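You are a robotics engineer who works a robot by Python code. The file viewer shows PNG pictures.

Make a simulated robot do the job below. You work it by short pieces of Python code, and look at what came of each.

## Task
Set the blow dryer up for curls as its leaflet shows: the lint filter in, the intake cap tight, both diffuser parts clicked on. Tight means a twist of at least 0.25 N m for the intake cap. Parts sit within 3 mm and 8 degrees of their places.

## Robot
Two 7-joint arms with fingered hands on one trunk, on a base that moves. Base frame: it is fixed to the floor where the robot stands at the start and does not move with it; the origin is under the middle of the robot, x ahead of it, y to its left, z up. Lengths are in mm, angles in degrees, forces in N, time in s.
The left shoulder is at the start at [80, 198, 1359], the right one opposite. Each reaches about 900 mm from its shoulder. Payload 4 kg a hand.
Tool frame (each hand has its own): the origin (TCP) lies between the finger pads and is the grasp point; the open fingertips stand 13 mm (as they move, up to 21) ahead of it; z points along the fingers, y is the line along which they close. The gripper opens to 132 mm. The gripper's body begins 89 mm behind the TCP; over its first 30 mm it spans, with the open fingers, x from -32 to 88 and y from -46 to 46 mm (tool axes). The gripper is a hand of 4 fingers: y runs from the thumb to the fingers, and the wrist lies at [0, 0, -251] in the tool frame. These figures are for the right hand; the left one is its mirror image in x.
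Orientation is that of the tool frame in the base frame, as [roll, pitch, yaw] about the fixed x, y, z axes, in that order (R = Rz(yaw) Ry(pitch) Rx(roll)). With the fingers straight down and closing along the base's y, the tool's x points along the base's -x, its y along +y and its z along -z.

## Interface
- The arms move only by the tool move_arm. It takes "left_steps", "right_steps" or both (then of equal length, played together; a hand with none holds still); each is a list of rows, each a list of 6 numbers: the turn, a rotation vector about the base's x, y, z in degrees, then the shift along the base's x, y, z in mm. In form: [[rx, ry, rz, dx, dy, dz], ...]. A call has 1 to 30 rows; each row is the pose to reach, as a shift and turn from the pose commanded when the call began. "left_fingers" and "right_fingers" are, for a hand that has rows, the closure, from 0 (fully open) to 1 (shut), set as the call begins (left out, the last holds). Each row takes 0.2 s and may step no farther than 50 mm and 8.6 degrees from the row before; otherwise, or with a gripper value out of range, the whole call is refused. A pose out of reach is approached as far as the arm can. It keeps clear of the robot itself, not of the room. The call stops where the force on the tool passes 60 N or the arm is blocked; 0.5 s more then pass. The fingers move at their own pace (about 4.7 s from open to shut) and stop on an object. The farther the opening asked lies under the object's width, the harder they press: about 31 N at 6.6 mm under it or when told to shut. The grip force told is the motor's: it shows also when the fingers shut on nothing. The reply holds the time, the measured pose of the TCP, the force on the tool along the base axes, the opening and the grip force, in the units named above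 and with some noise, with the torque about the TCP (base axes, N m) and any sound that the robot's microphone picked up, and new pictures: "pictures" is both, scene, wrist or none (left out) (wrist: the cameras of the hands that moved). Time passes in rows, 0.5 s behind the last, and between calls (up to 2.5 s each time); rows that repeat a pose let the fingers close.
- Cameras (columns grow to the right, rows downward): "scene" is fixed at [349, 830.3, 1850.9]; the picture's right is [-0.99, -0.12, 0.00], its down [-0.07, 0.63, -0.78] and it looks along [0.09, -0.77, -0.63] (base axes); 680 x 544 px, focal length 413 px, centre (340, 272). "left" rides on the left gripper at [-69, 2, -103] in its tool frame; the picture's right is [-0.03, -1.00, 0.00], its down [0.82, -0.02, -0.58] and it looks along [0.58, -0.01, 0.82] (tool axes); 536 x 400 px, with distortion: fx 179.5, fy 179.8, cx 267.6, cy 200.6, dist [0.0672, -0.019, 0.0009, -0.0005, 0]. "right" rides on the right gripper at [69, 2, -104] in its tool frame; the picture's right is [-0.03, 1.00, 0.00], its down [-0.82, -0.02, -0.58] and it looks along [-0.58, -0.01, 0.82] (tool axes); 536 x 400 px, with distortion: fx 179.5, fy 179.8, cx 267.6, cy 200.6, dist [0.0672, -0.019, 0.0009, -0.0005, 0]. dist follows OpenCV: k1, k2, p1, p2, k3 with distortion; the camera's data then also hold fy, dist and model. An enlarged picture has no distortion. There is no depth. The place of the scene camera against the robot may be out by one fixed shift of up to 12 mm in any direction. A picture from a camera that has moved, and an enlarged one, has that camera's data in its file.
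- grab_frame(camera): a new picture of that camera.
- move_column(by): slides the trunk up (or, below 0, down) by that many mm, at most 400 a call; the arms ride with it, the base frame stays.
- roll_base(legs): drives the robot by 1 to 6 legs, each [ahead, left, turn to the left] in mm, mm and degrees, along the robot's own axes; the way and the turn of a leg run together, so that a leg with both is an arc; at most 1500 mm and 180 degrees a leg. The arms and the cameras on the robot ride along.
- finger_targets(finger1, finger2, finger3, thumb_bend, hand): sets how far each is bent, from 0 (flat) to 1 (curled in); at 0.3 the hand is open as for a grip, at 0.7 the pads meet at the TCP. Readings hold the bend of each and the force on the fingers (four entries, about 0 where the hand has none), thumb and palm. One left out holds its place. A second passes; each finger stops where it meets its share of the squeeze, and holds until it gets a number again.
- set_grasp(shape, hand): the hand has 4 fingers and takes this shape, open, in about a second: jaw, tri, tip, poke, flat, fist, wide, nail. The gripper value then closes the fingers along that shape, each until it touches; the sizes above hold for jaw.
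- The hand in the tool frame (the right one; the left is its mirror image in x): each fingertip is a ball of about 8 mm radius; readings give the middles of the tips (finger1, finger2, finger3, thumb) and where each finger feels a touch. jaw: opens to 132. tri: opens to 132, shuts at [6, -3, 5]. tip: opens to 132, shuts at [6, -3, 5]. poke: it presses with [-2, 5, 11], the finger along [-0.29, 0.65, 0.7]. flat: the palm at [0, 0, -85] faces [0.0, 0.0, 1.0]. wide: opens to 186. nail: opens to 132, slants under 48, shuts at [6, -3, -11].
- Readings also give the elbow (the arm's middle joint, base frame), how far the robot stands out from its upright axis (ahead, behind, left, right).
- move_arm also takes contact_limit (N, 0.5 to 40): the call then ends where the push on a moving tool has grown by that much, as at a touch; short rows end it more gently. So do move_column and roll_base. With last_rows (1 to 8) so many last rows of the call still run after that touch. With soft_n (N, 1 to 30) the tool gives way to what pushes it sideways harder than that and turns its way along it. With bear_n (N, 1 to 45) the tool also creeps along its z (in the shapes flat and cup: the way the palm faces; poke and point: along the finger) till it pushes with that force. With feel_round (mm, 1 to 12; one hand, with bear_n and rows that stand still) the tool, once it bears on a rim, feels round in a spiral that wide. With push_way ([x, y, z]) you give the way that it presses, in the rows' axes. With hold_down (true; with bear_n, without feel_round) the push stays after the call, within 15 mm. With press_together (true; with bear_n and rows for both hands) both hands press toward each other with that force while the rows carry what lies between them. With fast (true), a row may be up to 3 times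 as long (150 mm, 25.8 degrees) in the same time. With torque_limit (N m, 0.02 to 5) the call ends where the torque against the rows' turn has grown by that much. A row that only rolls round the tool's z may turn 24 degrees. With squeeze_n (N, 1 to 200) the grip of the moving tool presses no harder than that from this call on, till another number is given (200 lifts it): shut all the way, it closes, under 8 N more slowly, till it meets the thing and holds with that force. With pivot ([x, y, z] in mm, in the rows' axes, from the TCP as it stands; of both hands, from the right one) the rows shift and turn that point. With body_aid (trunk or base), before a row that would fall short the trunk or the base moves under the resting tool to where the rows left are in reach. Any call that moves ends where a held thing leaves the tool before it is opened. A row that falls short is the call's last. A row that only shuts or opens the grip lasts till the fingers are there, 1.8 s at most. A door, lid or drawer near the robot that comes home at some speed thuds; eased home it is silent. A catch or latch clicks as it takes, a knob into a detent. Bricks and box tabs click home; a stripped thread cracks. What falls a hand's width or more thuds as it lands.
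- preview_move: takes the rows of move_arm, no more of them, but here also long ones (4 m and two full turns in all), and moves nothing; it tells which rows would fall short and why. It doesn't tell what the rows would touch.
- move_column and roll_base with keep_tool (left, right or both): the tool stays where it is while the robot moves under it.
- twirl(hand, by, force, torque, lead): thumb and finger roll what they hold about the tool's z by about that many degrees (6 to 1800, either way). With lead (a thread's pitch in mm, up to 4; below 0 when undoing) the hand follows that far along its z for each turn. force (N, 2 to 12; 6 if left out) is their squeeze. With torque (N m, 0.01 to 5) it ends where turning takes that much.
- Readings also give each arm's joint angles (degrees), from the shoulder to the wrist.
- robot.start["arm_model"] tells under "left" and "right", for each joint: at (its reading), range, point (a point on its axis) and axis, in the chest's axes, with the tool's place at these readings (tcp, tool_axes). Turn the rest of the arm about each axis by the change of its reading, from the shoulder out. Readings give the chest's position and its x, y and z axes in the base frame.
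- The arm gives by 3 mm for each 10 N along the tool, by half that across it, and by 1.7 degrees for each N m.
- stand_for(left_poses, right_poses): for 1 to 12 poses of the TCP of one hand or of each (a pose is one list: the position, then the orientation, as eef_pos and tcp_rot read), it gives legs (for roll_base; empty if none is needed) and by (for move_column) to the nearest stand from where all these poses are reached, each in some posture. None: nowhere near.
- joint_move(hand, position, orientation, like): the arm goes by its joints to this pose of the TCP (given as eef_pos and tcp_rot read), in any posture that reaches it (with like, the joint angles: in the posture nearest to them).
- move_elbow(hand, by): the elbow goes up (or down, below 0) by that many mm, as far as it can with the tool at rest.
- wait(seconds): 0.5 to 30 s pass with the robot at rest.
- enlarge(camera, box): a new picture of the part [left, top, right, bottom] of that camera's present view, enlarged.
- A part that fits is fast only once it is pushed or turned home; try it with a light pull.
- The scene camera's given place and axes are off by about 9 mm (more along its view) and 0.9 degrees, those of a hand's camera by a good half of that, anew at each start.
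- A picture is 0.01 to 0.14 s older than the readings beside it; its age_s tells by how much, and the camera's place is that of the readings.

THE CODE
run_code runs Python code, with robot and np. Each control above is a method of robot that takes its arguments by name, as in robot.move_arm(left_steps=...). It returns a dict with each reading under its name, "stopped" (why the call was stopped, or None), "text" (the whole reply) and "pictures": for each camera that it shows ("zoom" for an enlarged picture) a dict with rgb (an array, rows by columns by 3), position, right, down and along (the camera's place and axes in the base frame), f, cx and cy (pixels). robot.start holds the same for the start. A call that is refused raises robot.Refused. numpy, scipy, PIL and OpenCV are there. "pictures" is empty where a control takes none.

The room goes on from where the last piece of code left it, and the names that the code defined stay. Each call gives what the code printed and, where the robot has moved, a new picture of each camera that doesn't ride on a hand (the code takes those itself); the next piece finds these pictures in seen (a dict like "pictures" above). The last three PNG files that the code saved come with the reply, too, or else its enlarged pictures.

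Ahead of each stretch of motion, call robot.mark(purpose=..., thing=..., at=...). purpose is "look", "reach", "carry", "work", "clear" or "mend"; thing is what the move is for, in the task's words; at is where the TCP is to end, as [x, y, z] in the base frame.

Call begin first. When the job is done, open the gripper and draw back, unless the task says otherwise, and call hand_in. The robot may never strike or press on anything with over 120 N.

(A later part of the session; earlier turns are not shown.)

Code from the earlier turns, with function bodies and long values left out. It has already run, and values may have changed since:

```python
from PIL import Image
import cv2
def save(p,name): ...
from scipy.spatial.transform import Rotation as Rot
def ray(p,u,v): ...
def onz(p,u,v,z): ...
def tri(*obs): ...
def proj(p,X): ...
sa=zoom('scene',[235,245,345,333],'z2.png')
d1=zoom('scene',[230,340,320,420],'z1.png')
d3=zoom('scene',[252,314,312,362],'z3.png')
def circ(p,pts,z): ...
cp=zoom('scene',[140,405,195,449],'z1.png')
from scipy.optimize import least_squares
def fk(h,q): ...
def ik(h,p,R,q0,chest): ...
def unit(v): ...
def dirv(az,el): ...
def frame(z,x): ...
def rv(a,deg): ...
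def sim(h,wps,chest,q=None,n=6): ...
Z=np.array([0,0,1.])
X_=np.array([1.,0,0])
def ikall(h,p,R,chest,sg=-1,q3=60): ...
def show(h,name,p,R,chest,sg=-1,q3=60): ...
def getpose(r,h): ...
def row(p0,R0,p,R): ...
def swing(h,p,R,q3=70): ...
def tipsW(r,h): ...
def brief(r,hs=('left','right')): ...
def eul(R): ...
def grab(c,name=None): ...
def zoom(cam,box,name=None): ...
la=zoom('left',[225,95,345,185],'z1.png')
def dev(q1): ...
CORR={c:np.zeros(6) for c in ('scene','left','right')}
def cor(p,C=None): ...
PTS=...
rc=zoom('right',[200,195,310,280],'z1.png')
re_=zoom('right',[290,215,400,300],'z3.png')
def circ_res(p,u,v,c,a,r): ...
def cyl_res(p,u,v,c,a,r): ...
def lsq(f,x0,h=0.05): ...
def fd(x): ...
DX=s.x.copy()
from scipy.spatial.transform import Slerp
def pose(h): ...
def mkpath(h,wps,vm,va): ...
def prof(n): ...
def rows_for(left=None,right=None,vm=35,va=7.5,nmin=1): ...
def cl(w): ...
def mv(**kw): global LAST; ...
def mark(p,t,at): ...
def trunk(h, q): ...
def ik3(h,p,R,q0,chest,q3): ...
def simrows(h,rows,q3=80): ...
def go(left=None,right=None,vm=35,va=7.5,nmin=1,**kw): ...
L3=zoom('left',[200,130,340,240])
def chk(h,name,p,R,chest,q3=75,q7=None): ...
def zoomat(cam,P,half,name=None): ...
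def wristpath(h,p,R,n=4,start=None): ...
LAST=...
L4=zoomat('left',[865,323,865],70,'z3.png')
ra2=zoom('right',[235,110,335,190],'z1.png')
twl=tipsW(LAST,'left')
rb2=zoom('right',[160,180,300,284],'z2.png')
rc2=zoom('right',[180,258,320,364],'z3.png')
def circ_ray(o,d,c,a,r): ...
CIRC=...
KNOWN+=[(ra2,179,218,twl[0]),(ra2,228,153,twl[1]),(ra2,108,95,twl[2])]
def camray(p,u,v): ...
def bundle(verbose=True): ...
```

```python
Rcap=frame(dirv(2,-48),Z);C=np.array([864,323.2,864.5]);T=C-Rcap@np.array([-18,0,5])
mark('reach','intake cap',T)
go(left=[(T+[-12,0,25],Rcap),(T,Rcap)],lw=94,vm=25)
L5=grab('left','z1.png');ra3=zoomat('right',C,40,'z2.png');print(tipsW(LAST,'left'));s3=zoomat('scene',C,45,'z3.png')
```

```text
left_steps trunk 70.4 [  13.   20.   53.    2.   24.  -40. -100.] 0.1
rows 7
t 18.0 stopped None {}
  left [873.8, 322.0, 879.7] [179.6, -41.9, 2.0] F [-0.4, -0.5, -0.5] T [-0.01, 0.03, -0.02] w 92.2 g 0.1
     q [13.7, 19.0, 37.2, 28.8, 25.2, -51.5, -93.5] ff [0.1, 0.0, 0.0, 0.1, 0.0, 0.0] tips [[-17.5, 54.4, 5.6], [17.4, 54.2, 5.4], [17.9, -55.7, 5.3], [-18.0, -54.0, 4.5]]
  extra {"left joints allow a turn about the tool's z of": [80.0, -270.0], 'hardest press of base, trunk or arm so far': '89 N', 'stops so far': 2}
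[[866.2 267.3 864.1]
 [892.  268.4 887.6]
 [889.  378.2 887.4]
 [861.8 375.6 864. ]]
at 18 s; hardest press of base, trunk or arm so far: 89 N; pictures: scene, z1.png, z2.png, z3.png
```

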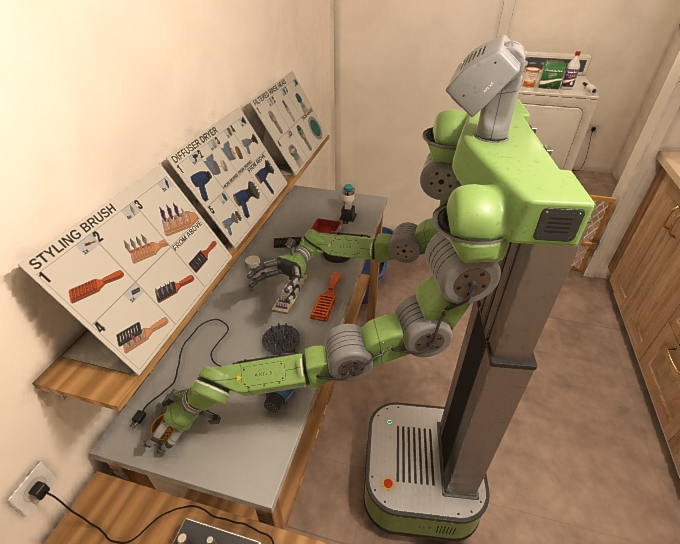

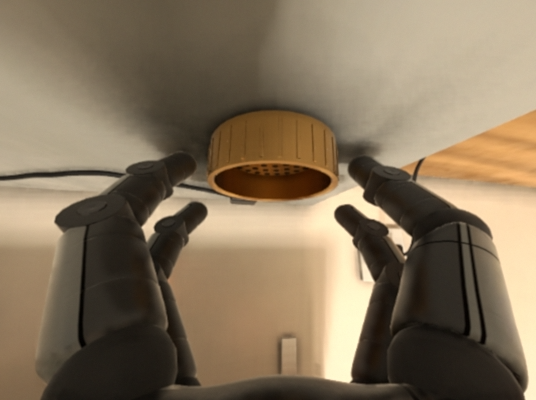

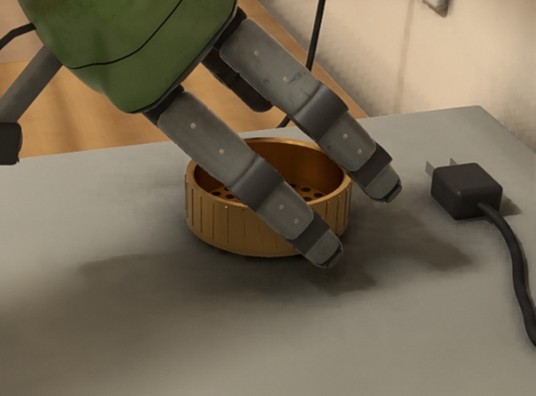

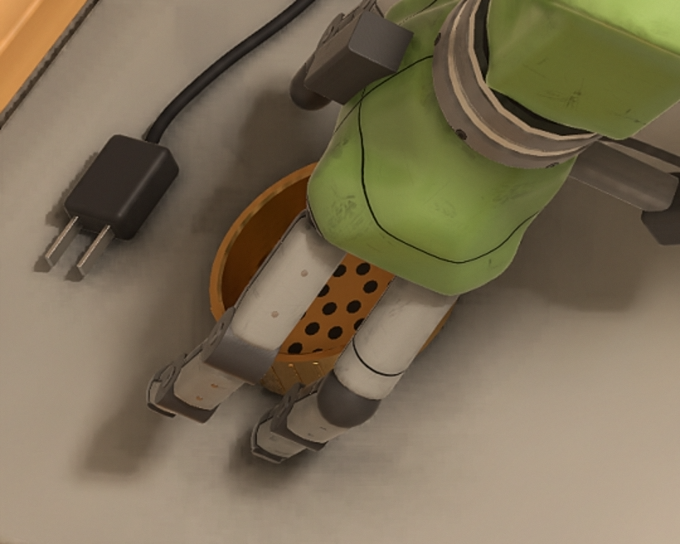

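```python
L6=zoom('left',[150,80,390,260],'z1.png');tl=tipsW(LAST,'left');print(proj(cor(L6),tl))
def overlay(p,circles,name,pts=None,scale=2):
    im=cv2.resize(p['rgb'],None,fx=scale,fy=scale,interpolation=cv2.INTER_CUBIC).copy();q=cor(p)
    for c,a,r in circles:
        a=unit(a);e1=unit(np.cross(a,[0.3,0.5,0.81]));e2=np.cross(a,e1);t=np.linspace(0,2*np.pi,73)
        for u,v in proj(q,np.array(c)+r*(np.outer(np.cos(t),e1)+np.outer(np.sin(t),e2))):
            if abs(u)<5000 and abs(v)<5000: cv2.circle(im,(int(round(u*scale)),int(round(v*scale))),1,(0,255,0),-1)
    if pts is not None:
        for u,v in proj(q,pts): cv2.circle(im,(int(round(u*scale)),int(round(v*scale))),3,(255,0,0),-1)
    Image.fromarray(im).save(name)
def tipcirc(p,h):
    o=cor(p)['position'];return [(t,t-o,8) for t in tipsW(p['r'],h)]
overlay(L6,[([863.4,323.2,877],Z,38),([863.4,323.2,853],Z,38)]+tipcirc(L6,'left'),'z2.png')
```

```text
[[ 72.3 188.3]
 [ 98.1 285.7]
 [426.2 295.4]
 [454.3 199.2]]
at 18 s; hardest press of base, trunk or arm so far: 89 N; pictures: z1.png, z2.png
```

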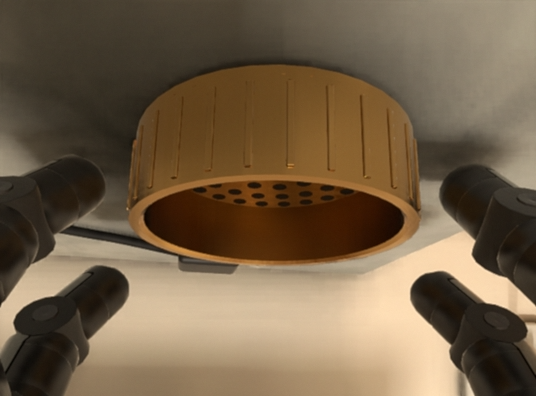

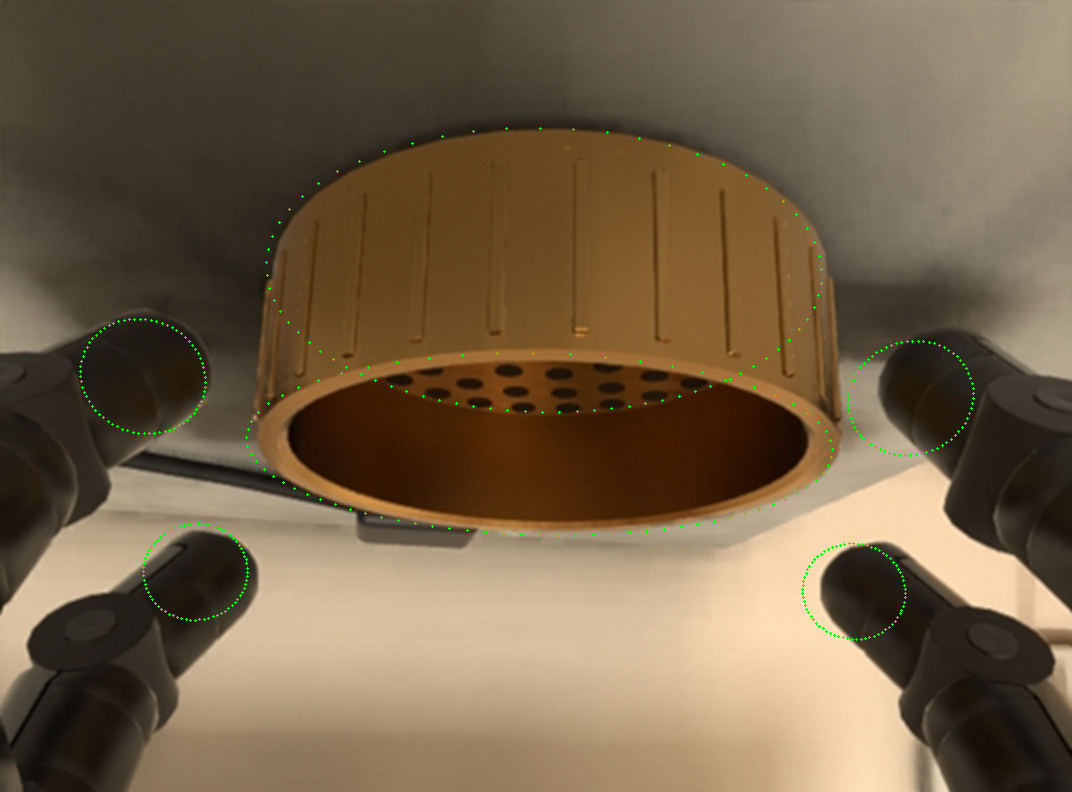

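```python
KNOWN+=[(L6,73,184,tl[0]),(L6,102,289,tl[1]),(L6,436,295,tl[2]),(L6,471,193,tl[3])]
CIRC['captop']['obs'].append((L6,[(128,218),(170,187),(275,174),(380,190),(420,224),(370,256),(272,265),(170,250)]))
mark('reach','intake cap',pose('left')[0])
mv(left_steps=[[0]*6]*2,left_fingers=cl(66),squeeze_n=20)
L7=zoom('left',[150,80,390,260],'z1.png')
```

```text
t 19.5 stopped None {}
  left [873.6, 322.0, 879.9] [179.6, -41.9, 2.0] F [-0.7, 0.0, 0.1] T [0.01, -0.01, 0.03] w 59.8 g 3.8
     q [13.7, 18.9, 37.3, 28.8, 25.1, -51.5, -93.4] ff [8.1, 0.0, 0.0, 0.0, 8.3, 0.0] tips [[-17.8, 40.0, 5.0], [18.1, 21.0, 2.7], [18.1, -21.6, 3.9], [-18.1, -44.5, 4.7]]
  extra {'left_mean force': [-0.09, 0.18, 0.04], 'left_touch': [[-17.9, 34.5, 4.8], None, None, [-18.7, -39.5, 4.6]], 'right_mean force': [-0.21, 0.01, -0.08], "left joints allow a turn about the tool's z of": [80.0, -270.0], 'hardest press of base, trunk or arm so far': '89 N', 'stops so far': 2}
at 20 s; hardest press of base, trunk or arm so far: 89 N; pictures: scene, z1.png
```

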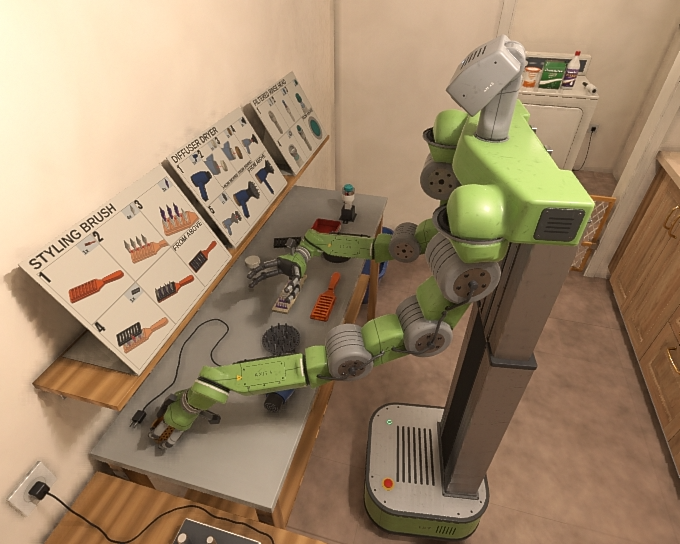

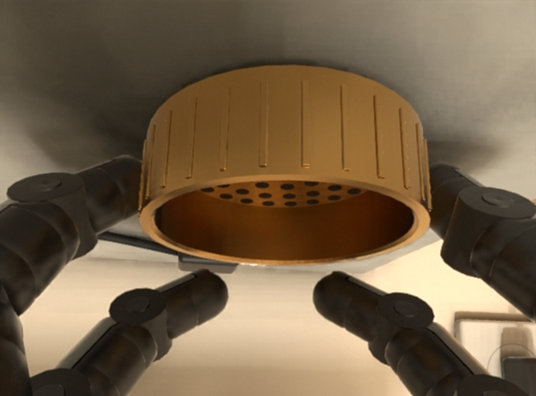

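```python
B=bundle(False)
pl,Rl=pose('left');pr,Rr=pose('right')
capC_l=np.array([-18,-2.3,5.]);capN_l=Rl.T@(-Z)   # centre and closed-face normal in the left tool
def align(a_t,b_t,a_w,b_w):
    # rotation taking tool vectors a_t (exactly) and b_t (nearly) to world a_w, b_w
    return frame(a_w,b_w)@frame(a_t,b_t).T
Rho=align(capN_l,[0,1,0],-Rr[:,2],rv(X_,-90)@Rl[:,1]);print(Rho*100)
Cw=pr+Rr[:,2]*70;T=Cw-Rho@capC_l
mark('carry','intake cap',T)
go(left=[(pl+[-12,0,22],Rl),([790,290,950],rv(X_,-12)@Rl),(T,Rho)])
R3=grab('right','z1.png');ra4=zoomat('right',Cw,90,'z2.png');L8=grab('left','z3.png')
```

```text
scene [-15.76, 8.93, 7.27, -0.28, 0.13, 0.25]
left [-2.41, 1.88, 6.77, 0.37, -0.14, -0.09]
right [-0.12, -2.35, 7.51, -0.04, -0.4, -0.1]
[[ 94.1   2.6  33.9]
 [ 33.9  -0.6 -94.1]
 [ -2.2 100.   -1.4]]
left_steps trunk 80.3 [ 11. -10.  80.   6. 121. -97. -73.] 0.0
rows 15
t 23.0 stopped None {}
  left [709.1, 42.6, 1051.2] [91.2, 1.3, 20.2] F [0.2, -0.2, -0.1] T [0.01, 0.05, 0.03] w 66.4 g 2.0
     q [11.0, -10.7, 65.2, 29.9, 119.1, -96.8, -64.8] ff [3.1, 0.0, 0.0, 0.0, 3.5, 0.1] tips [[-18.1, 41.3, 5.9], [17.7, 33.3, 5.4], [19.1, -34.3, 5.5], [-18.1, -45.7, 5.3]]
  extra {'left_touch': [[-18.3, 35.1, 5.9], None, None, [-19.2, -40.2, 5.2]], "left joints allow a turn about the tool's z of": [120.0, -240.0], 'hardest press of base, trunk or arm so far': '89 N', 'stops so far': 2}
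at 23 s; hardest press of base, trunk or arm so far: 89 N; pictures: scene, z1.png, z2.png, z3.png
```

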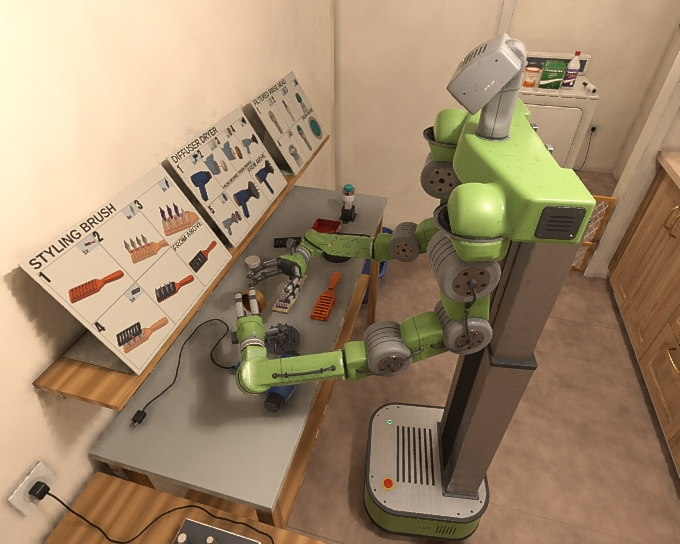

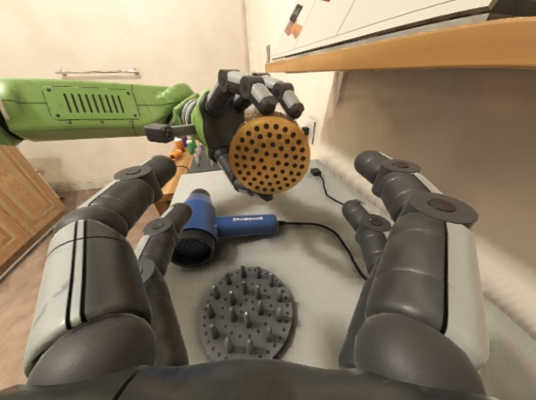

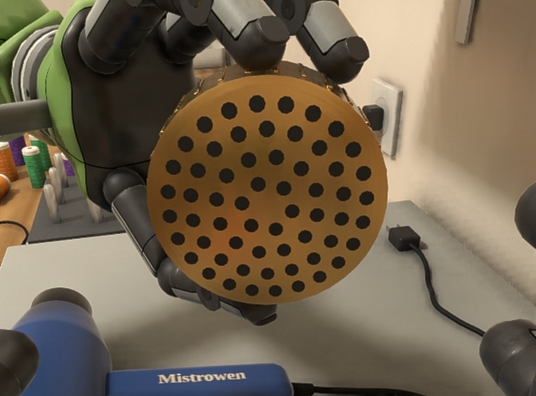

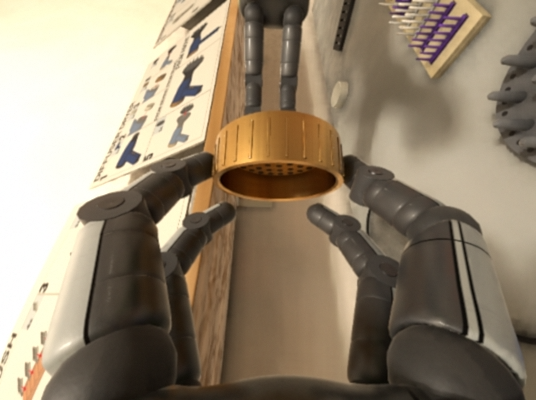

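```python
def fitcirc(obs,c0,a0,r=None,r0=38,prior=None):
    # obs: list of (picture, points, offset along axis, radius or None)
    rays=[(ray(cor(p),u,v),off,rr) for p,l,off,rr in obs for u,v in l];a0=unit(a0);e1=unit(np.cross(a0,[.3,.5,.81]));e2=np.cross(a0,e1)
    def f(x):
        a=unit(a0+x[3]*e1+x[4]*e2);o=[circ_ray(o,d,x[:3]+a*off,a,rr) for (o,d),off,rr in rays]
        if prior: o+=[x[3]/np.radians(prior)*0.4,x[4]/np.radians(prior)*0.4]
        return np.array(o)
    s=least_squares(f,np.r_[c0,0,0],x_scale=[1,1,1,.02,.02]);return s.x[:3],unit(a0+s.x[3]*e1+s.x[4]*e2),s.fun
pr,Rr=pose('right')
o1=(ra4,[(147,185),(175,112),(268,74),(355,108),(387,190),(355,266),(272,304),(180,265)],0,38)
o2=(L8,[(215.5,180),(240,168),(280,164.5),(320,170),(343,183),(320,197),(278,201),(235,195)],22,38)
for ob in ([o1],[o2],[o1,o2]):
    c,a,e=fitcirc(ob,Cw,Rr[:,2]);print(Rr.T@(c-pr),np.degrees(Rr.T@a)[:2],e)
overlay(R3,tipcirc(R3,'right'),'z1.png');overlay(L8,tipcirc(L8,'right')+tipcirc(L8,'left'),'z2.png')
```

```text
[-0.3 -0.6 65.1] [-1.2  1.6] [ 0.1  0.2 -0.4  0.3 -0.  -0.2  0.3 -0.3]
[ 41.5 -86.5  94.3] [-6.8 11.9] [-0. -0. -0. -0. -0. -0. -0. -0.]
[ 0.3 -0.9 67.2] [-10.5   0.4] [ 0.1 -0.4 -1.9 -0.1  0.8  0.  -0.8 -1.   5.2  5.4  2.8 -1.  -0.2  1.7 -3.2 -5.6]
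at 23 s; hardest press of base, trunk or arm so far: 89 N; pictures: z1.png, z2.png
```

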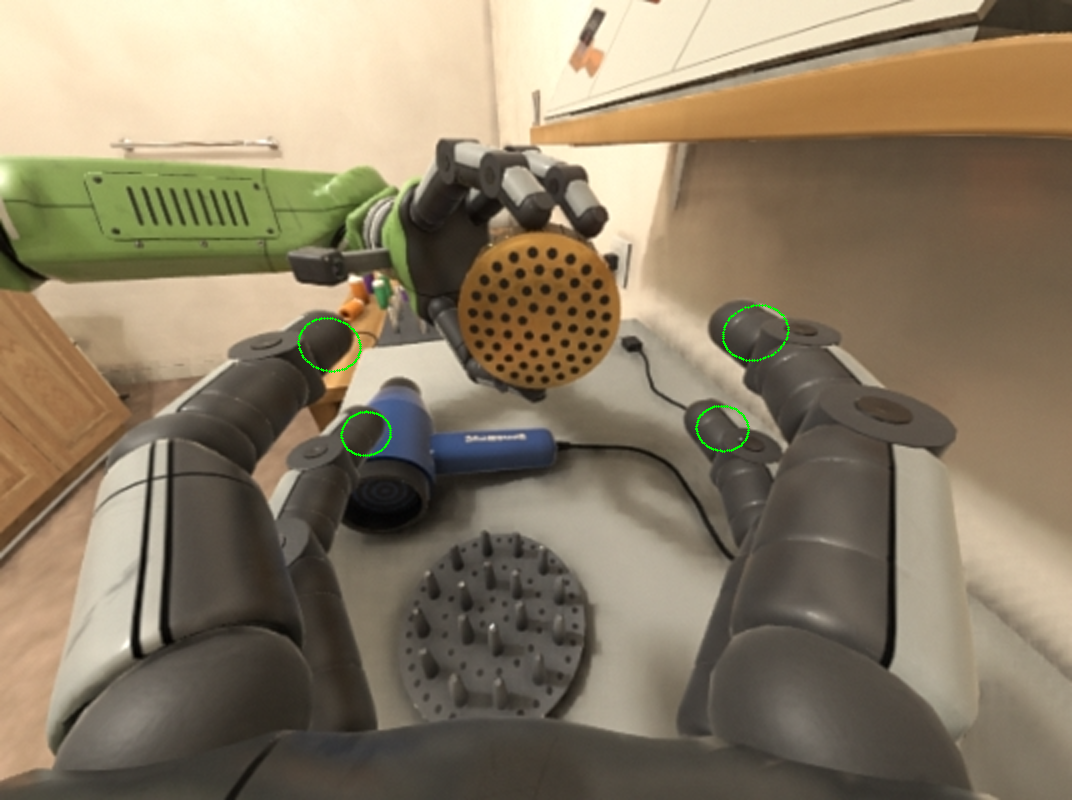

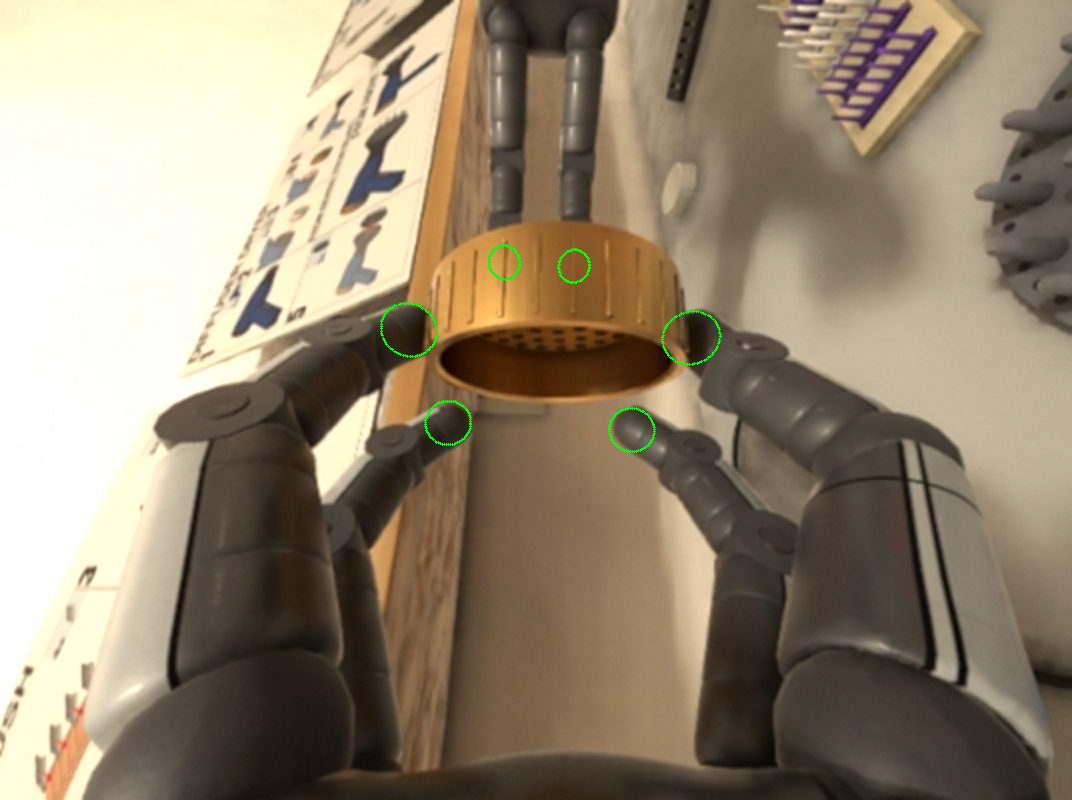

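```python
R4=zoom('right',[135,100,400,298],'z1.png');tr=tipsW(LAST,'right');print(proj(cor(R4),tr))
overlay(R4,tipcirc(R4,'right'),'z2.png')
L9=zoom('left',[150,80,390,260],'z3.png')
```

```text
[[485.7 133. ]
 [454.4 227.8]
 [ 98.5 233.1]
 [ 63.5 144.7]]
at 23 s; hardest press of base, trunk or arm so far: 89 N; pictures: z1.png, z2.png, z3.png
```

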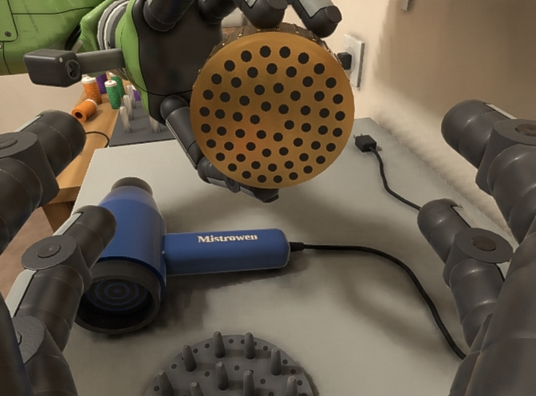

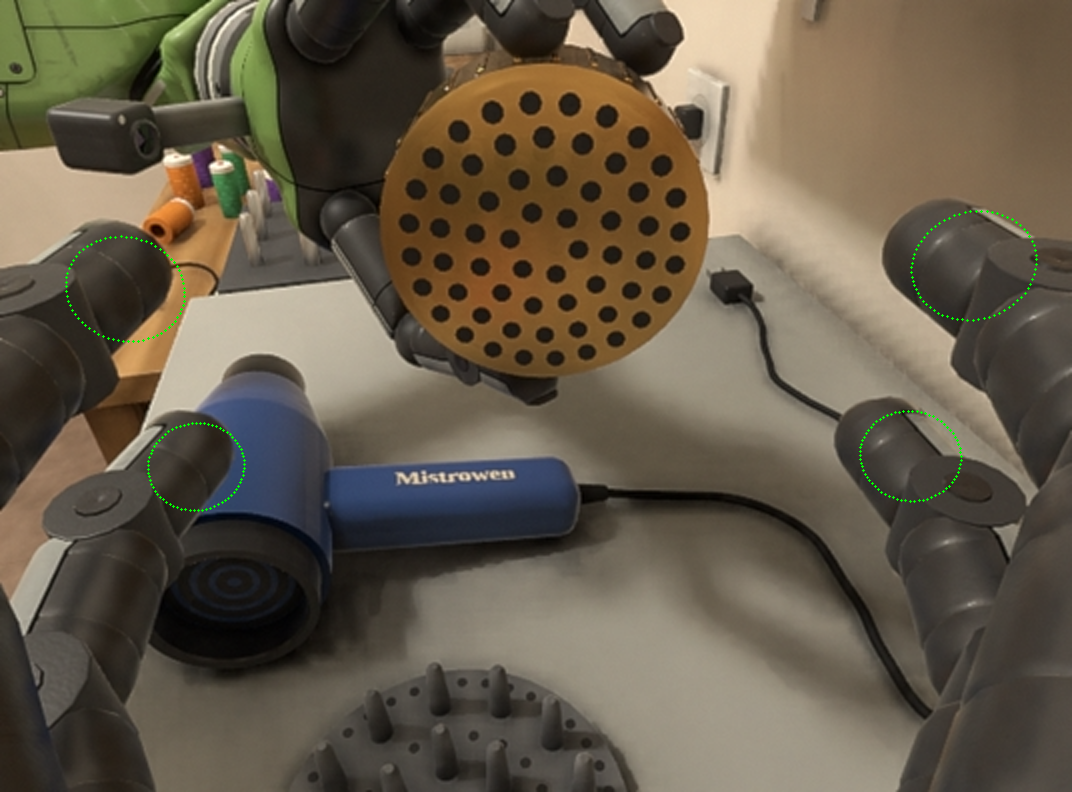

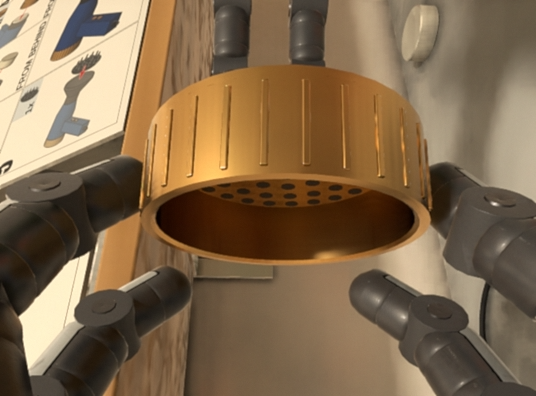

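```python
nom=np.array([[18,64.2,5],[-18,64.2,5],[-18,-64.2,5],[18,-64.2,5]])@Rr.T+pr
KNOWN+=[(R4,472.5,126.5,nom[0]),(R4,442,221,nom[1]),(R4,93,227,nom[2]),(R4,56,137,nom[3])]*3
B=bundle()
c,a,e=fitcirc([o1],Cw,Rr[:,2]);print(Rr.T@(c-pr),np.degrees(Rr.T@a)[:2],e)
o2=(L9,[(139,218),(180,188),(285,175),(390,191),(431,224),(380,256),(283,265),(180,250)],23,38)
o3=(L9,[(160,108),(215,74),(285,65),(360,77),(410,110)],0,38)
c,a,e=fitcirc([o2,o3],Cw-11.5*Rr[:,2],Rr[:,2]);print(Rr.T@(c-pr),np.degrees(Rr.T@a)[:2],e)
```

```text
scene [-14.24, 8.82, 6.19, -0.27, 0.05, 0.26]
left [-2.45, 1.69, 6.9, 0.38, -0.13, -0.05]
right [3.36, 0.26, 5.87, 0.12, -0.65, -0.14]
known 1.1; known 0.9; known 1.6; known 0.8; known 1.3; known 1.9; known 1.2; known 1.5; known 2.1; known 0.9; known 1.2; known 0.9; known 1.1; known 2.5; known 0.7; known 0.5; known 0.2; known 0.6; known 0.7; known 0.5; known 0.2; known 0.6; known 0.7; known 0.5; known 0.2; known 0.6; rack1 [ 649.8 -124.5  857. ] [1.1, 0.6]
rack2 [ 705.7 -132.6  857.8] [0.5, 0.3]
rack3 [ 619.  -326.6  857.6] [0.1, 0.1]
filt [ 841.8 -382.3  866.8] [0.0, 0.1]
s1 [1068.6  560.6  962.1] [3.1, 1.3, 0.8, 2.3, 2.6, 1.2]
s2 [1054.1  477.   962.1] [2.8, 1.7, 1.1, 2.7, 2.0, 1.2]
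s3 [1068.8  560.9  877.2] [1.3, 0.6, 0.3]
s4 [1053.   476.5  879.4] [4.0, 0.8, 5.0, 1.8, 1.6]
tcorner [1035.9  400.3  849.6] [2.9, 1.6, 1.7, 1.0, 0.8, 0.5]
shelf [ 843.2  429.3 1129. ] [1.0, 1.3, 2.0]
shelfu [ 845.5  429.7 1113.3] [1.1, 0.6, 0.2]
btn [142.4 126.2 251.2] [1.3, 2.9, 2.6]
mis [715.8 123.3 886.8] [0.5, 2.3, 1.2, 0.2]
cap [865.3 323.6 875.2] [0.1, 0.2, 1.2]
cordroot [763.5 117.  863. ] [0.8, 1.7, 0.6]
M [661.1 133.5 894.8] [0.3, 0.5, 0.8]
rings [587.8 105.5 886.5] [0.5, 0.6]
captop [865.1 322.7 876.2  38. ] [ 0.1  0.1 -0.1 -0.4 -0.2  0.1  0.2  0.2  0.  -0.2  0.5  0.4 -0.1 -0.3 -0.2 -0.2  0.  -0.1  1.6 -2.2 -1.   0.3 -0.5  0.1  1.6  0.   0.6 -0.2  0.4 -1.6  0.
 -0.2 -0.  -0.   0.1  0.  -0.3 -0.2]
plate [644.8  -7.4 859.5  60.4] [-0.2 -0.1  1.3  0.7  0.6 -0.5  0.8 -0.6 -0.  -0.4 -0.5 -0.9  2.   1.9  0.6  0.1 -0.7 -1.5 -0.6  0.5 -0.3  0.1]
[-1.1  2.1 62.5] [-1.1  1.4] [ 0.1  0.2 -0.4  0.3 -0.  -0.2  0.3 -0.3]
[-1.4  1.2 61.4] [ 0.8 -0. ] [-0.1 -0.3 -0.  -0.1  0.2  0.1 -0.1  0.  -0.1  0.4  0.3  0.1 -0.6]
at 23 s; hardest press of base, trunk or arm so far: 89 N; pictures: none, as the robot has not moved
```

```python
T=pr+Rr@np.array([-1.2,1.6,67])
mark('reach','intake cap',T)
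go(right=[(T,Rr)],rw=88,vm=25)
mv(right_steps=[[0]*6]*2,right_fingers=1.0,squeeze_n=14)
grab('right','z1.png');grab('left','z2.png');brief(LAST,['left'])
```

```text
right_steps trunk 49.0 [  1. -20.  80.  19. 118. -83.  11.] 0.0
rows 4
t 25.1 stopped None {}
  right [693.9, 27.3, 1048.9] [80.6, -89.8, 167.3] F [-0.3, -0.7, 0.1] T [-0.01, 0.01, 0.03] w 87.6 g 0.1
     q [1.3, -19.1, 67.9, 36.1, 115.6, -82.2, 17.8] ff [0.1, 0.0, 0.0, 0.0, 0.0, 0.0] tips [[18.2, 52.6, 5.5], [-18.0, 52.8, 5.2], [-18.4, -51.7, 5.4], [18.2, -51.9, 5.0]]
  extra {'left_touch': [[-18.0, 35.3, 5.4], None, None, [-19.0, -39.7, 5.0]], "right joints allow a turn about the tool's z of": [160.0, -200.0], 'hardest press of base, trunk or arm so far': '89 N', 'stops so far': 2}
t 27.4 stopped None {}
  right [694.3, 27.5, 1049.2] [77.3, -89.9, 170.6] F [1.0, 1.0, 1.4] T [0.05, -0.03, 0.02] w 60.7 g 13.7
     q [1.2, -19.1, 67.9, 36.0, 115.6, -82.2, 17.8] ff [11.8, 12.4, 12.1, 0.0, 11.3, 0.1] tips [[18.2, 39.2, 5.0], [-18.1, 39.9, 5.3], [-17.4, -39.1, 4.6], [19.4, -36.4, 6.2]]
  extra {'left_mean force': [-0.2, 0.18, -0.26], 'left_touch': [[-18.0, 35.0, 6.1], None, None, [-19.4, -41.9, 5.1]], 'right_mean force': [0.4, 0.25, 0.04], 'right_touch': [[17.0, 33.3, 5.1], [-16.0, 35.5, 4.3], [-17.4, -33.8, 4.5], [15.7, -32.1, 5.3]], "right joints allow a turn about the tool's z of": [160.0, -200.0], 'hardest press of base, trunk or arm so far': '89 N', 'stops so far': 2}
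t 27.4 stopped None {}
  left [708.3, 43.0, 1050.7] [91.3, 1.3, 20.2] F [0.0, -0.9, 0.1] T [0.0, -0.01, 0.0] w 66.3 g 1.7
     q [11.0, -11.0, 65.4, 30.1, 119.1, -96.8, -64.7] ff [3.5, 0.0, 0.0, 0.0, 3.9, 0.0] tips [[-18.0, 40.4, 5.8], [18.1, 32.4, 5.2], [19.1, -34.3, 5.5], [-18.1, -45.7, 5.3]]
  extra {'left_mean force': [-0.2, 0.18, -0.26], 'left_touch': [[-18.0, 35.0, 6.1], None, None, [-19.4, -41.9, 5.1]], 'right_mean force': [0.4, 0.25, 0.04], 'right_touch': [[17.0, 33.3, 5.1], [-16.0, 35.5, 4.3], [-17.4, -33.8, 4.5], [15.7, -32.1, 5.3]], "right joints allow a turn about the tool's z of": [160.0, -200.0], 'hardest press of base, trunk or arm so far': '89 N', 'stops so far': 2}
at 27 s; hardest press of base, trunk or arm so far: 89 N; pictures: scene, z1.png, z2.png
```

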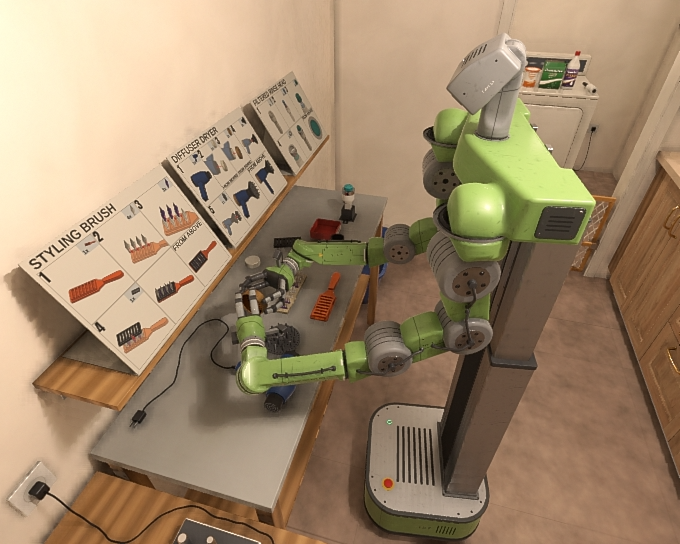

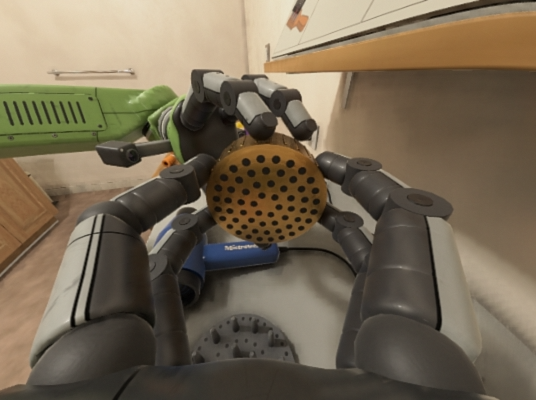

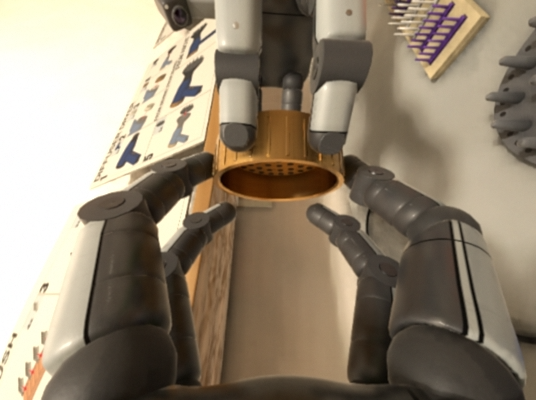

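```python
s=lsq(fd,DX);DX=s.x.copy();print(DX,np.abs(s.fun).mean())
q=cor(sa);print('brush',onz(q,460,452,855),onz(q,570,472,855),onz(q,630,170,860))
q=cor(d1);print('edge',onz(q,525,540,851),onz(q,668,180,851))
q=cor(rb2);print('edge',onz(q,70,2,851),onz(q,40,85,851))
c=DX[:3];a=dirv(DX[3],0);hd=dirv(DX[3]-90,0)
for n in ('M','mis','cordroot'): w=B[n]-c;print(n,round(w@a,1),round(w@hd,1),round(w[2],1))
q=cor(d1)
for n,(u,v,z) in dict(taper0=(420,268,925),hfront=(300,266,872),hrear=(338,173,895),b1=(250,248,882),b2=(203,242,879)).items():
    w=onz(q,u,v,z)-c;print(n,round(w@a,1),round(w@hd,1))
ch=np.array(LAST['chest position']);print(ch)
for tilt in (22,25,28):
    Rd=frame(dirv(DX[3]-90,tilt-90),a)
    for q3 in (65,80):
        chk('left','dryer',c+a*65-5*Rd[:,2],Rd,ch,q3);chk('left','pre',c+a*65+[0,0,90],Rd,ch,q3)
```

```text
[584.9  89.3 886.9  81.2   1.1  33.9  29.   38.1  20.8  15.3  13.8 163.7 136.2  26.9] 0.5574862355634345
brush [ 573.6 -109.8  855. ] [ 513.1 -101.6  855. ] [ 510.3 -349.5  860. ]
edge [531.  253.5 851. ] [500.6  77.4 851. ]
edge [554.5 433.  851. ] [536.7 315.1 851. ]
M 55.3 68.5 7.9
mis 53.6 124.1 -0.1
cordroot 54.7 172.2 -24.0
taper0 95.2 -19.4
hfront 72.2 47.0
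hrear 39.9 40.8
b1 75.8 66.4
b2 76.1 87.6
[ 123.5    0.7 1355.2]
left dryer      err  0.0 trunk  24.4 [ -6. -40.  65.  79.  31. -98.  27.] elb [ 196.  199. 1090.] wr [ 500.  168. 1125.]
left pre        err  0.0 trunk  24.8 [  -6.  -35.   65.   90.   42. -121.   39.] elb [ 220.  197. 1091.] wr [ 502.  168. 1210.]
left dryer      err  0.0 trunk  24.3 [ -6. -49.  80.  66.  28. -90.  24.] elb [ 194.  199. 1120.] wr [ 500.  168. 1125.]
left pre        err  0.0 trunk  24.4 [  -6.  -45.   80.   79.   38. -112.   34.] elb [ 209.  198. 1120.] wr [ 502.  168. 1210.]
left dryer      err  0.0 trunk  24.0 [ -6. -43.  65.  80.  29. -92.  24.] elb [ 183.  200. 1090.] wr [ 488.  170. 1119.]
left pre        err  0.0 trunk  24.1 [  -6.  -38.   65.   92.   39. -115.   35.] elb [ 206.  198. 1090.] wr [ 490.  170. 1205.]
left dryer      err  0.0 trunk  24.0 [ -6. -52.  80.  68.  26. -85.  21.] elb [ 182.  200. 1120.] wr [ 488.  170. 1119.]
left pre        err  0.0 trunk  24.0 [  -6.  -48.   80.   81.   35. -106.   31.] elb [ 196.  199. 1120.] wr [ 490.  170. 1205.]
left dryer      err  0.0 trunk  23.6 [ -5. -46.  65.  82.  27. -87.  22.] elb [ 171.  201. 1092.] wr [ 476.  172. 1113.]
left pre        err  0.0 trunk  23.8 [  -6.  -41.   65.   94.   36. -109.   32.] elb [ 192.  199. 1090.] wr [ 478.  172. 1199.]
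left dryer      err  0.0 trunk  23.6 [ -5. -55.  80.  70.  24. -79.  19.] elb [ 170.  201. 1122.] wr [ 476.  172. 1113.]
left pre        err  0.0 trunk  23.7 [  -6.  -52.   80.   83.   33. -101.   28.] elb [ 182.  200. 1120.] wr [ 478.  172. 1199.]
at 27 s; hardest press of base, trunk or arm so far: 89 N; pictures: none, as the robot has not moved
```

```python
pl,Rl=pose('left');pr,Rr=pose('right')
mark('clear','intake cap',pl)
mv(left_steps=[[0]*6]*2,left_fingers=cl(96))
assert max(LAST['left_finger forces'])<1 and LAST['left_gripper_width']>84
Rd=frame(dirv(DX[3]-90,31-90),a);G=c+a*58
Rdn=frame(-Z,dirv(20,0));spot=np.array([532,-22,851.])
mark('carry','intake cap',spot+[0,0,45])
go(left=[(pl+Rr[:,2]*25-Rl[:,2]*25,Rl),([690,90,1030],Slerp([0,1],Rot.from_matrix([Rl,Rd]))(0.45).as_matrix()),([645,135,1000],Rd)],
   right=[(pr-Rr[:,2]*35,Rr),([560,-35,960],Rdn),(spot+[0,0,45],Rdn)])
L10=grab('left','z1.png');R5=grab('right','z2.png')
```

```text
t 29.1 stopped None {}
  left [708.4, 43.2, 1050.8] [91.2, 1.3, 20.2] F [0.5, 0.6, -0.5] T [0.01, 0.01, -0.01] w 96.0 g 0.0
     q [11.0, -10.9, 65.4, 30.1, 119.1, -96.9, -64.7] ff [0.0, 0.0, 0.1, 0.0, 0.1, 0.0] tips [[-17.5, 54.9, 5.5], [18.0, 56.1, 5.8], [18.1, -56.4, 5.3], [-19.4, -54.9, 4.9]]
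  extra {'left_mean force': [-0.42, 0.06, -0.1], 'right_mean force': [0.25, 0.29, 0.05], 'right_touch': [[14.8, 33.3, 4.8], [-17.1, 34.9, 4.6], [-16.6, -34.2, 4.8], [16.3, -31.5, 5.0]], "left joints allow a turn about the tool's z of": [120.0, -240.0], 'hardest press of base, trunk or arm so far': '89 N', 'stops so far': 2}
left_steps trunk 0.0 [  -8.  -41.   80.   75.   32. -101.   30.] 0.0
Traceback (most recent call last):
  File "code47", line 9, in <module>
    go(left=[(pl+Rr[:,2]*25-Rl[:,2]*25,Rl),([690,90,1030],Slerp([0,1],Rot.from_matrix([Rl,Rd]))(0.45).as_matrix()),([645,135,1000],Rd)],
    ~~^^^^^^^^^^^^^^^^^^^^^^^^^^^^^^^^^^^^^^^^^^^^^^^^^^^^^^^^^^^^^^^^^^^^^^^^^^^^^^^^^^^^^^^^^^^^^^^^^^^^^^^^^^^^^^^^^^^^^^^^^^^^^^^^^^
  File "code31", line 18, in go
    assert m>20,'near trunk'
           ^^^^
AssertionError: near trunk
at 29 s; hardest press of base, trunk or arm so far: 89 N; pictures: scene
```

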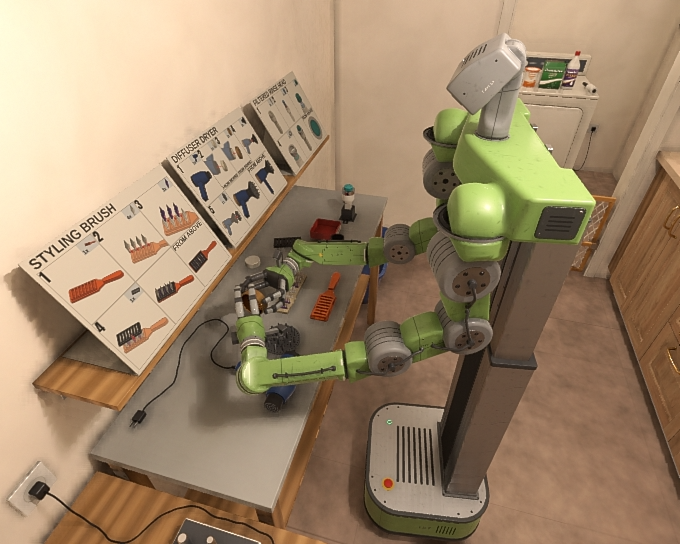

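```python
def spheres(h,p,R,w=96):
    sx=1 if h=='right' else -1;y=w/2+8;S=[]
    for x in (-18,18):
        for sg in (-1,1):
            S+=[(x,sg*y,5,9),(x,sg*(y+7),-15,11),(x,sg*(y+6),-42,12),(x,sg*(y+36)/2,-68,12)]
    S+=[(0,-15,-115,38),(0,15,-115,38),(0,0,-165,42),(0,0,-210,52),(0,0,-251,68),(sx*72,0,-107,20),(sx*55,0,-140,14),(-sx*42,0,-150,22)]
    S=np.array(S,float);return S[:,:3]@R.T+p,S[:,3]
nS=dirv(-8.4,0);pS=np.array([843,429,1121.])
def clear(left=None,right=None,lw=96,rw=96,vm=35,va=7.5):
    a=rows_for(left,right,vm,va);n=len(list(a.values())[0]);out=[]
    for i in range(n):
        S={}
        for h,w in (('left',lw),('right',rw)):
            p,R=pose(h);r=a.get(h+'_steps',[[0]*6]*n)[i];S[h]=spheres(h,p+np.array(r[3:]),Rot.from_rotvec(np.radians(r[:3])).as_matrix()@R,w)
        (A,ra_),(B_,rb_)=S['left'],S['right'];hh=(np.linalg.norm(A[:,None]-B_[None],axis=2)-ra_[:,None]-rb_[None]).min()
        P=np.vstack([A,B_]);rr=np.r_[ra_,rb_];u=(P-pS)@nS;v=P[:,2]-1113
        sh=(np.hypot(np.maximum(-u,0),np.maximum(-v,0))-rr).min();tb=(P[:,2]-rr-851).min();out.append((hh,sh,tb))
    out=np.array(out);print('hands',out[:,0].round(0));print('shelf',out[:,1].round(0));print('table',out[:,2].round(0))
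    for k,rows in a.items(): print(k,simrows(k.split('_')[0],rows))
    return out
pl,Rl=pose('left');pr,Rr=pose('right')
w0=(pl+Rr[:,2]*25-Rl[:,2]*15,Rl)
WL=[w0]+wristpath('left',[665,150,985],Rd,start=w0)
WR=[(pr-Rr[:,2]*35,Rr),([560,-35,960],Rdn),(spot+[0,0,45],Rdn)]
clear(WL,WR,rw=62)
```

```text
hands [35. 62. 77. 82. 88. 82. 76. 73. 73. 73. 74. 73. 70. 60. 59. 64. 58.]
shelf [ 49.  50.  44.  34.  31.  31.  34.  39.  45.  50.  58.  66.  74.  83.  94. 103. 108.]
table [126. 126. 125. 119. 111. 105. 100.  96.  91.  87.  83.  82.  83.  86.  71.  44.  31.]
left_steps (16.8, array([ -5., -37.,  80.,  69.,  31., -96.,  25.]), np.float64(0.0))
right_steps (4.4, array([ -28.,  -30.,   80.,   51.,   44., -125.,  142.]), np.float64(0.0))
at 29 s; hardest press of base, trunk or arm so far: 89 N; pictures: none, as the robot has not moved
```

```python
w0=(pl+Rr[:,2]*20,Rl)
WL=[w0]+wristpath('left',[682,140,985],Rd,start=w0)
w1=(pr-Rr[:,2]*20,Rr)
WR=[w1]+wristpath('right',[565,-50,965],rv(Z,10)@Rdn,start=w1)+[(spot+[0,0,45],Rdn)]
clear(WL,WR,rw=62)
```

```text
hands [38. 45. 39. 33. 29. 25. 30. 40. 57. 53. 52. 54. 51. 53. 59. 55.]
shelf [46. 40. 29. 25. 24. 27. 33. 37. 41. 48. 56. 62. 70. 80. 88. 92.]
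table [126. 126. 121. 113. 104.  88.  77.  71.  67.  67.  76.  83.  85.  77.  48.  31.]
left_steps (24.7, array([ -6., -33.,  80.,  64.,  30., -96.,  26.]), np.float64(0.0))
right_steps (33.0, array([ -28.,  -30.,   80.,   51.,   44., -125.,  142.]), np.float64(0.0))
at 29 s; hardest press of base, trunk or arm so far: 89 N; pictures: none, as the robot has not moved
```

```python
mark('carry','intake cap',spot+[0,0,18])
WR[-1]=(spot+[0,0,32],Rdn)
go(left=WL,right=WR)
L10=grab('left','z1.png');R5=grab('right','z2.png')
```

```text
left_steps trunk 24.5 [ -6. -33.  80.  64.  30. -96.  26.] 0.0
right_steps trunk 33.0 [ -28.  -31.   80.   48.   41. -121.  139.] 0.0
rows 17
t 33.0 stopped None {}
  left [681.3, 140.5, 987.1] [149.1, 0.3, 80.8] F [-0.5, -0.3, -0.5] T [-0.03, 0.0, 0.01] w 96.0 g 0.1
     q [-5.9, -39.1, 92.8, 54.0, 29.2, -91.7, 24.2] ff [0.1, 0.0, 0.1, 0.1, 0.1, 0.1] tips [[-17.5, 54.9, 5.5], [18.0, 56.1, 5.8], [18.1, -56.4, 5.3], [-19.4, -54.9, 4.9]]
  right [532.2, -23.2, 883.4] [179.7, 0.3, 20.2] F [1.0, -0.5, 0.8] T [-0.02, -0.02, 0.0] w 60.7 g 14.0
     q [-28.1, -30.5, 80.8, 49.2, 43.1, -124.0, 141.0] ff [11.7, 12.4, 12.2, 0.0, 11.4, 0.0] tips [[18.2, 39.2, 5.0], [-18.1, 39.9, 5.3], [-17.4, -39.1, 4.6], [19.4, -36.4, 6.2]]
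  extra {'right_touch': [[15.7, 34.2, 4.8], [-17.4, 35.7, 5.5], [-16.3, -34.0, 5.4], [16.1, -31.8, 5.3]], "left joints allow a turn about the tool's z of": [200.0, -150.0], "right joints allow a turn about the tool's z of": [30.0, -340.0], 'hardest press of base, trunk or arm so far': '89 N', 'stops so far': 2}
at 33 s; hardest press of base, trunk or arm so far: 89 N; pictures: scene, z1.png, z2.png
```

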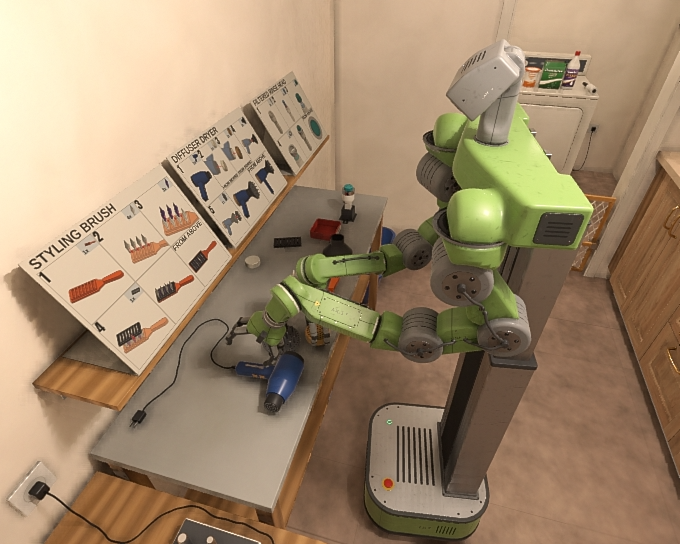

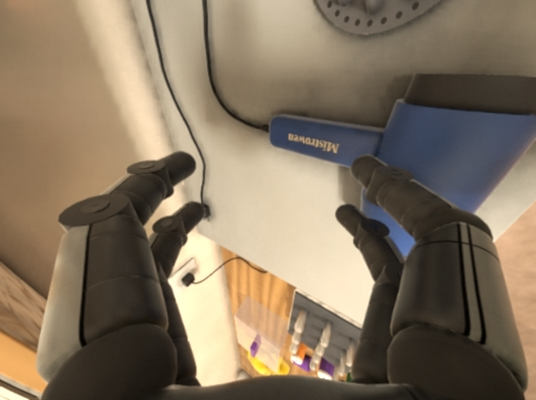

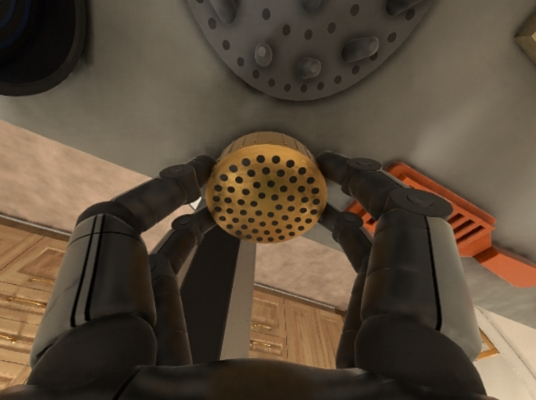

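```python
simrows.__defaults__=(93,)
q=cor(R5);E1,E2=onz(q,100,155,851),onz(q,500,302,851);print(E1,E2,onz(q,305,101,859))
pr,Rr=pose('right');ne=unit(np.cross(E1-E2,Z));dd=abs((pr-E1)@ne);print('edge dist',dd);assert dd>41
mark('carry','intake cap',spot+[0,0,18])
mv(right_steps=[[0,0,0,0,0,-d] for d in (5,9,12,14,16,18,20)],contact_limit=3)
R6=zoom('right',[150,90,390,270],'z1.png')
```

```text
[506.   95.5 851. ] [ 448.9 -383.2  851. ] [588.2 -31.3 859. ]
edge dist 40.071282983411685
Traceback (most recent call last):
  File "code51", line 4, in <module>
    pr,Rr=pose('right');ne=unit(np.cross(E1-E2,Z));dd=abs((pr-E1)@ne);print('edge dist',dd);assert dd>41
                                                                                                   ^^^^^
AssertionError
at 33 s; hardest press of base, trunk or arm so far: 89 N; pictures: none, as the robot has not moved
```

```python
mark('carry','intake cap',spot+[4,0,18])
mv(right_steps=[[0,0,0,min(4,d*0.6),0,-d] for d in (5,9,12,14,16,18,20)],contact_limit=3)
R6=zoom('right',[150,90,390,270],'z1.png')
```

```text
t 35.1 stopped stopped in row 7 (right hand): the force on the tool changed by as much as was asked; the commanded pose now lies on the row's line, as far along as the tool got {}
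  right [536.0, -23.7, 866.2] [179.8, 0.3, 20.3] F [-1.1, 0.3, 0.9] T [0.0, 0.01, -0.01] w 60.7 g 14.2
     q [-27.8, -28.9, 77.8, 48.6, 41.2, -120.8, 138.8] ff [12.2, 12.4, 12.0, 0.0, 11.6, 0.1] tips [[18.2, 39.2, 5.0], [-18.1, 39.9, 5.3], [-17.4, -39.1, 4.6], [19.4, -36.4, 6.2]]
  extra {'right_touch': [[15.6, 33.8, 5.3], [-16.5, 35.3, 5.0], [-16.8, -33.7, 4.8], [17.6, -33.1, 5.4]], "right joints allow a turn about the tool's z of": [40.0, -330.0], 'hardest press of base, trunk or arm so far': '89 N', 'stops so far': 2, 'stopped in row 7 (right hand)': "the force on the tool changed by as much as was asked; the commanded pose now lies on the row's line, as far along as the tool got"}
at 35 s; hardest press of base, trunk or arm so far: 89 N; pictures: scene, z1.png
```

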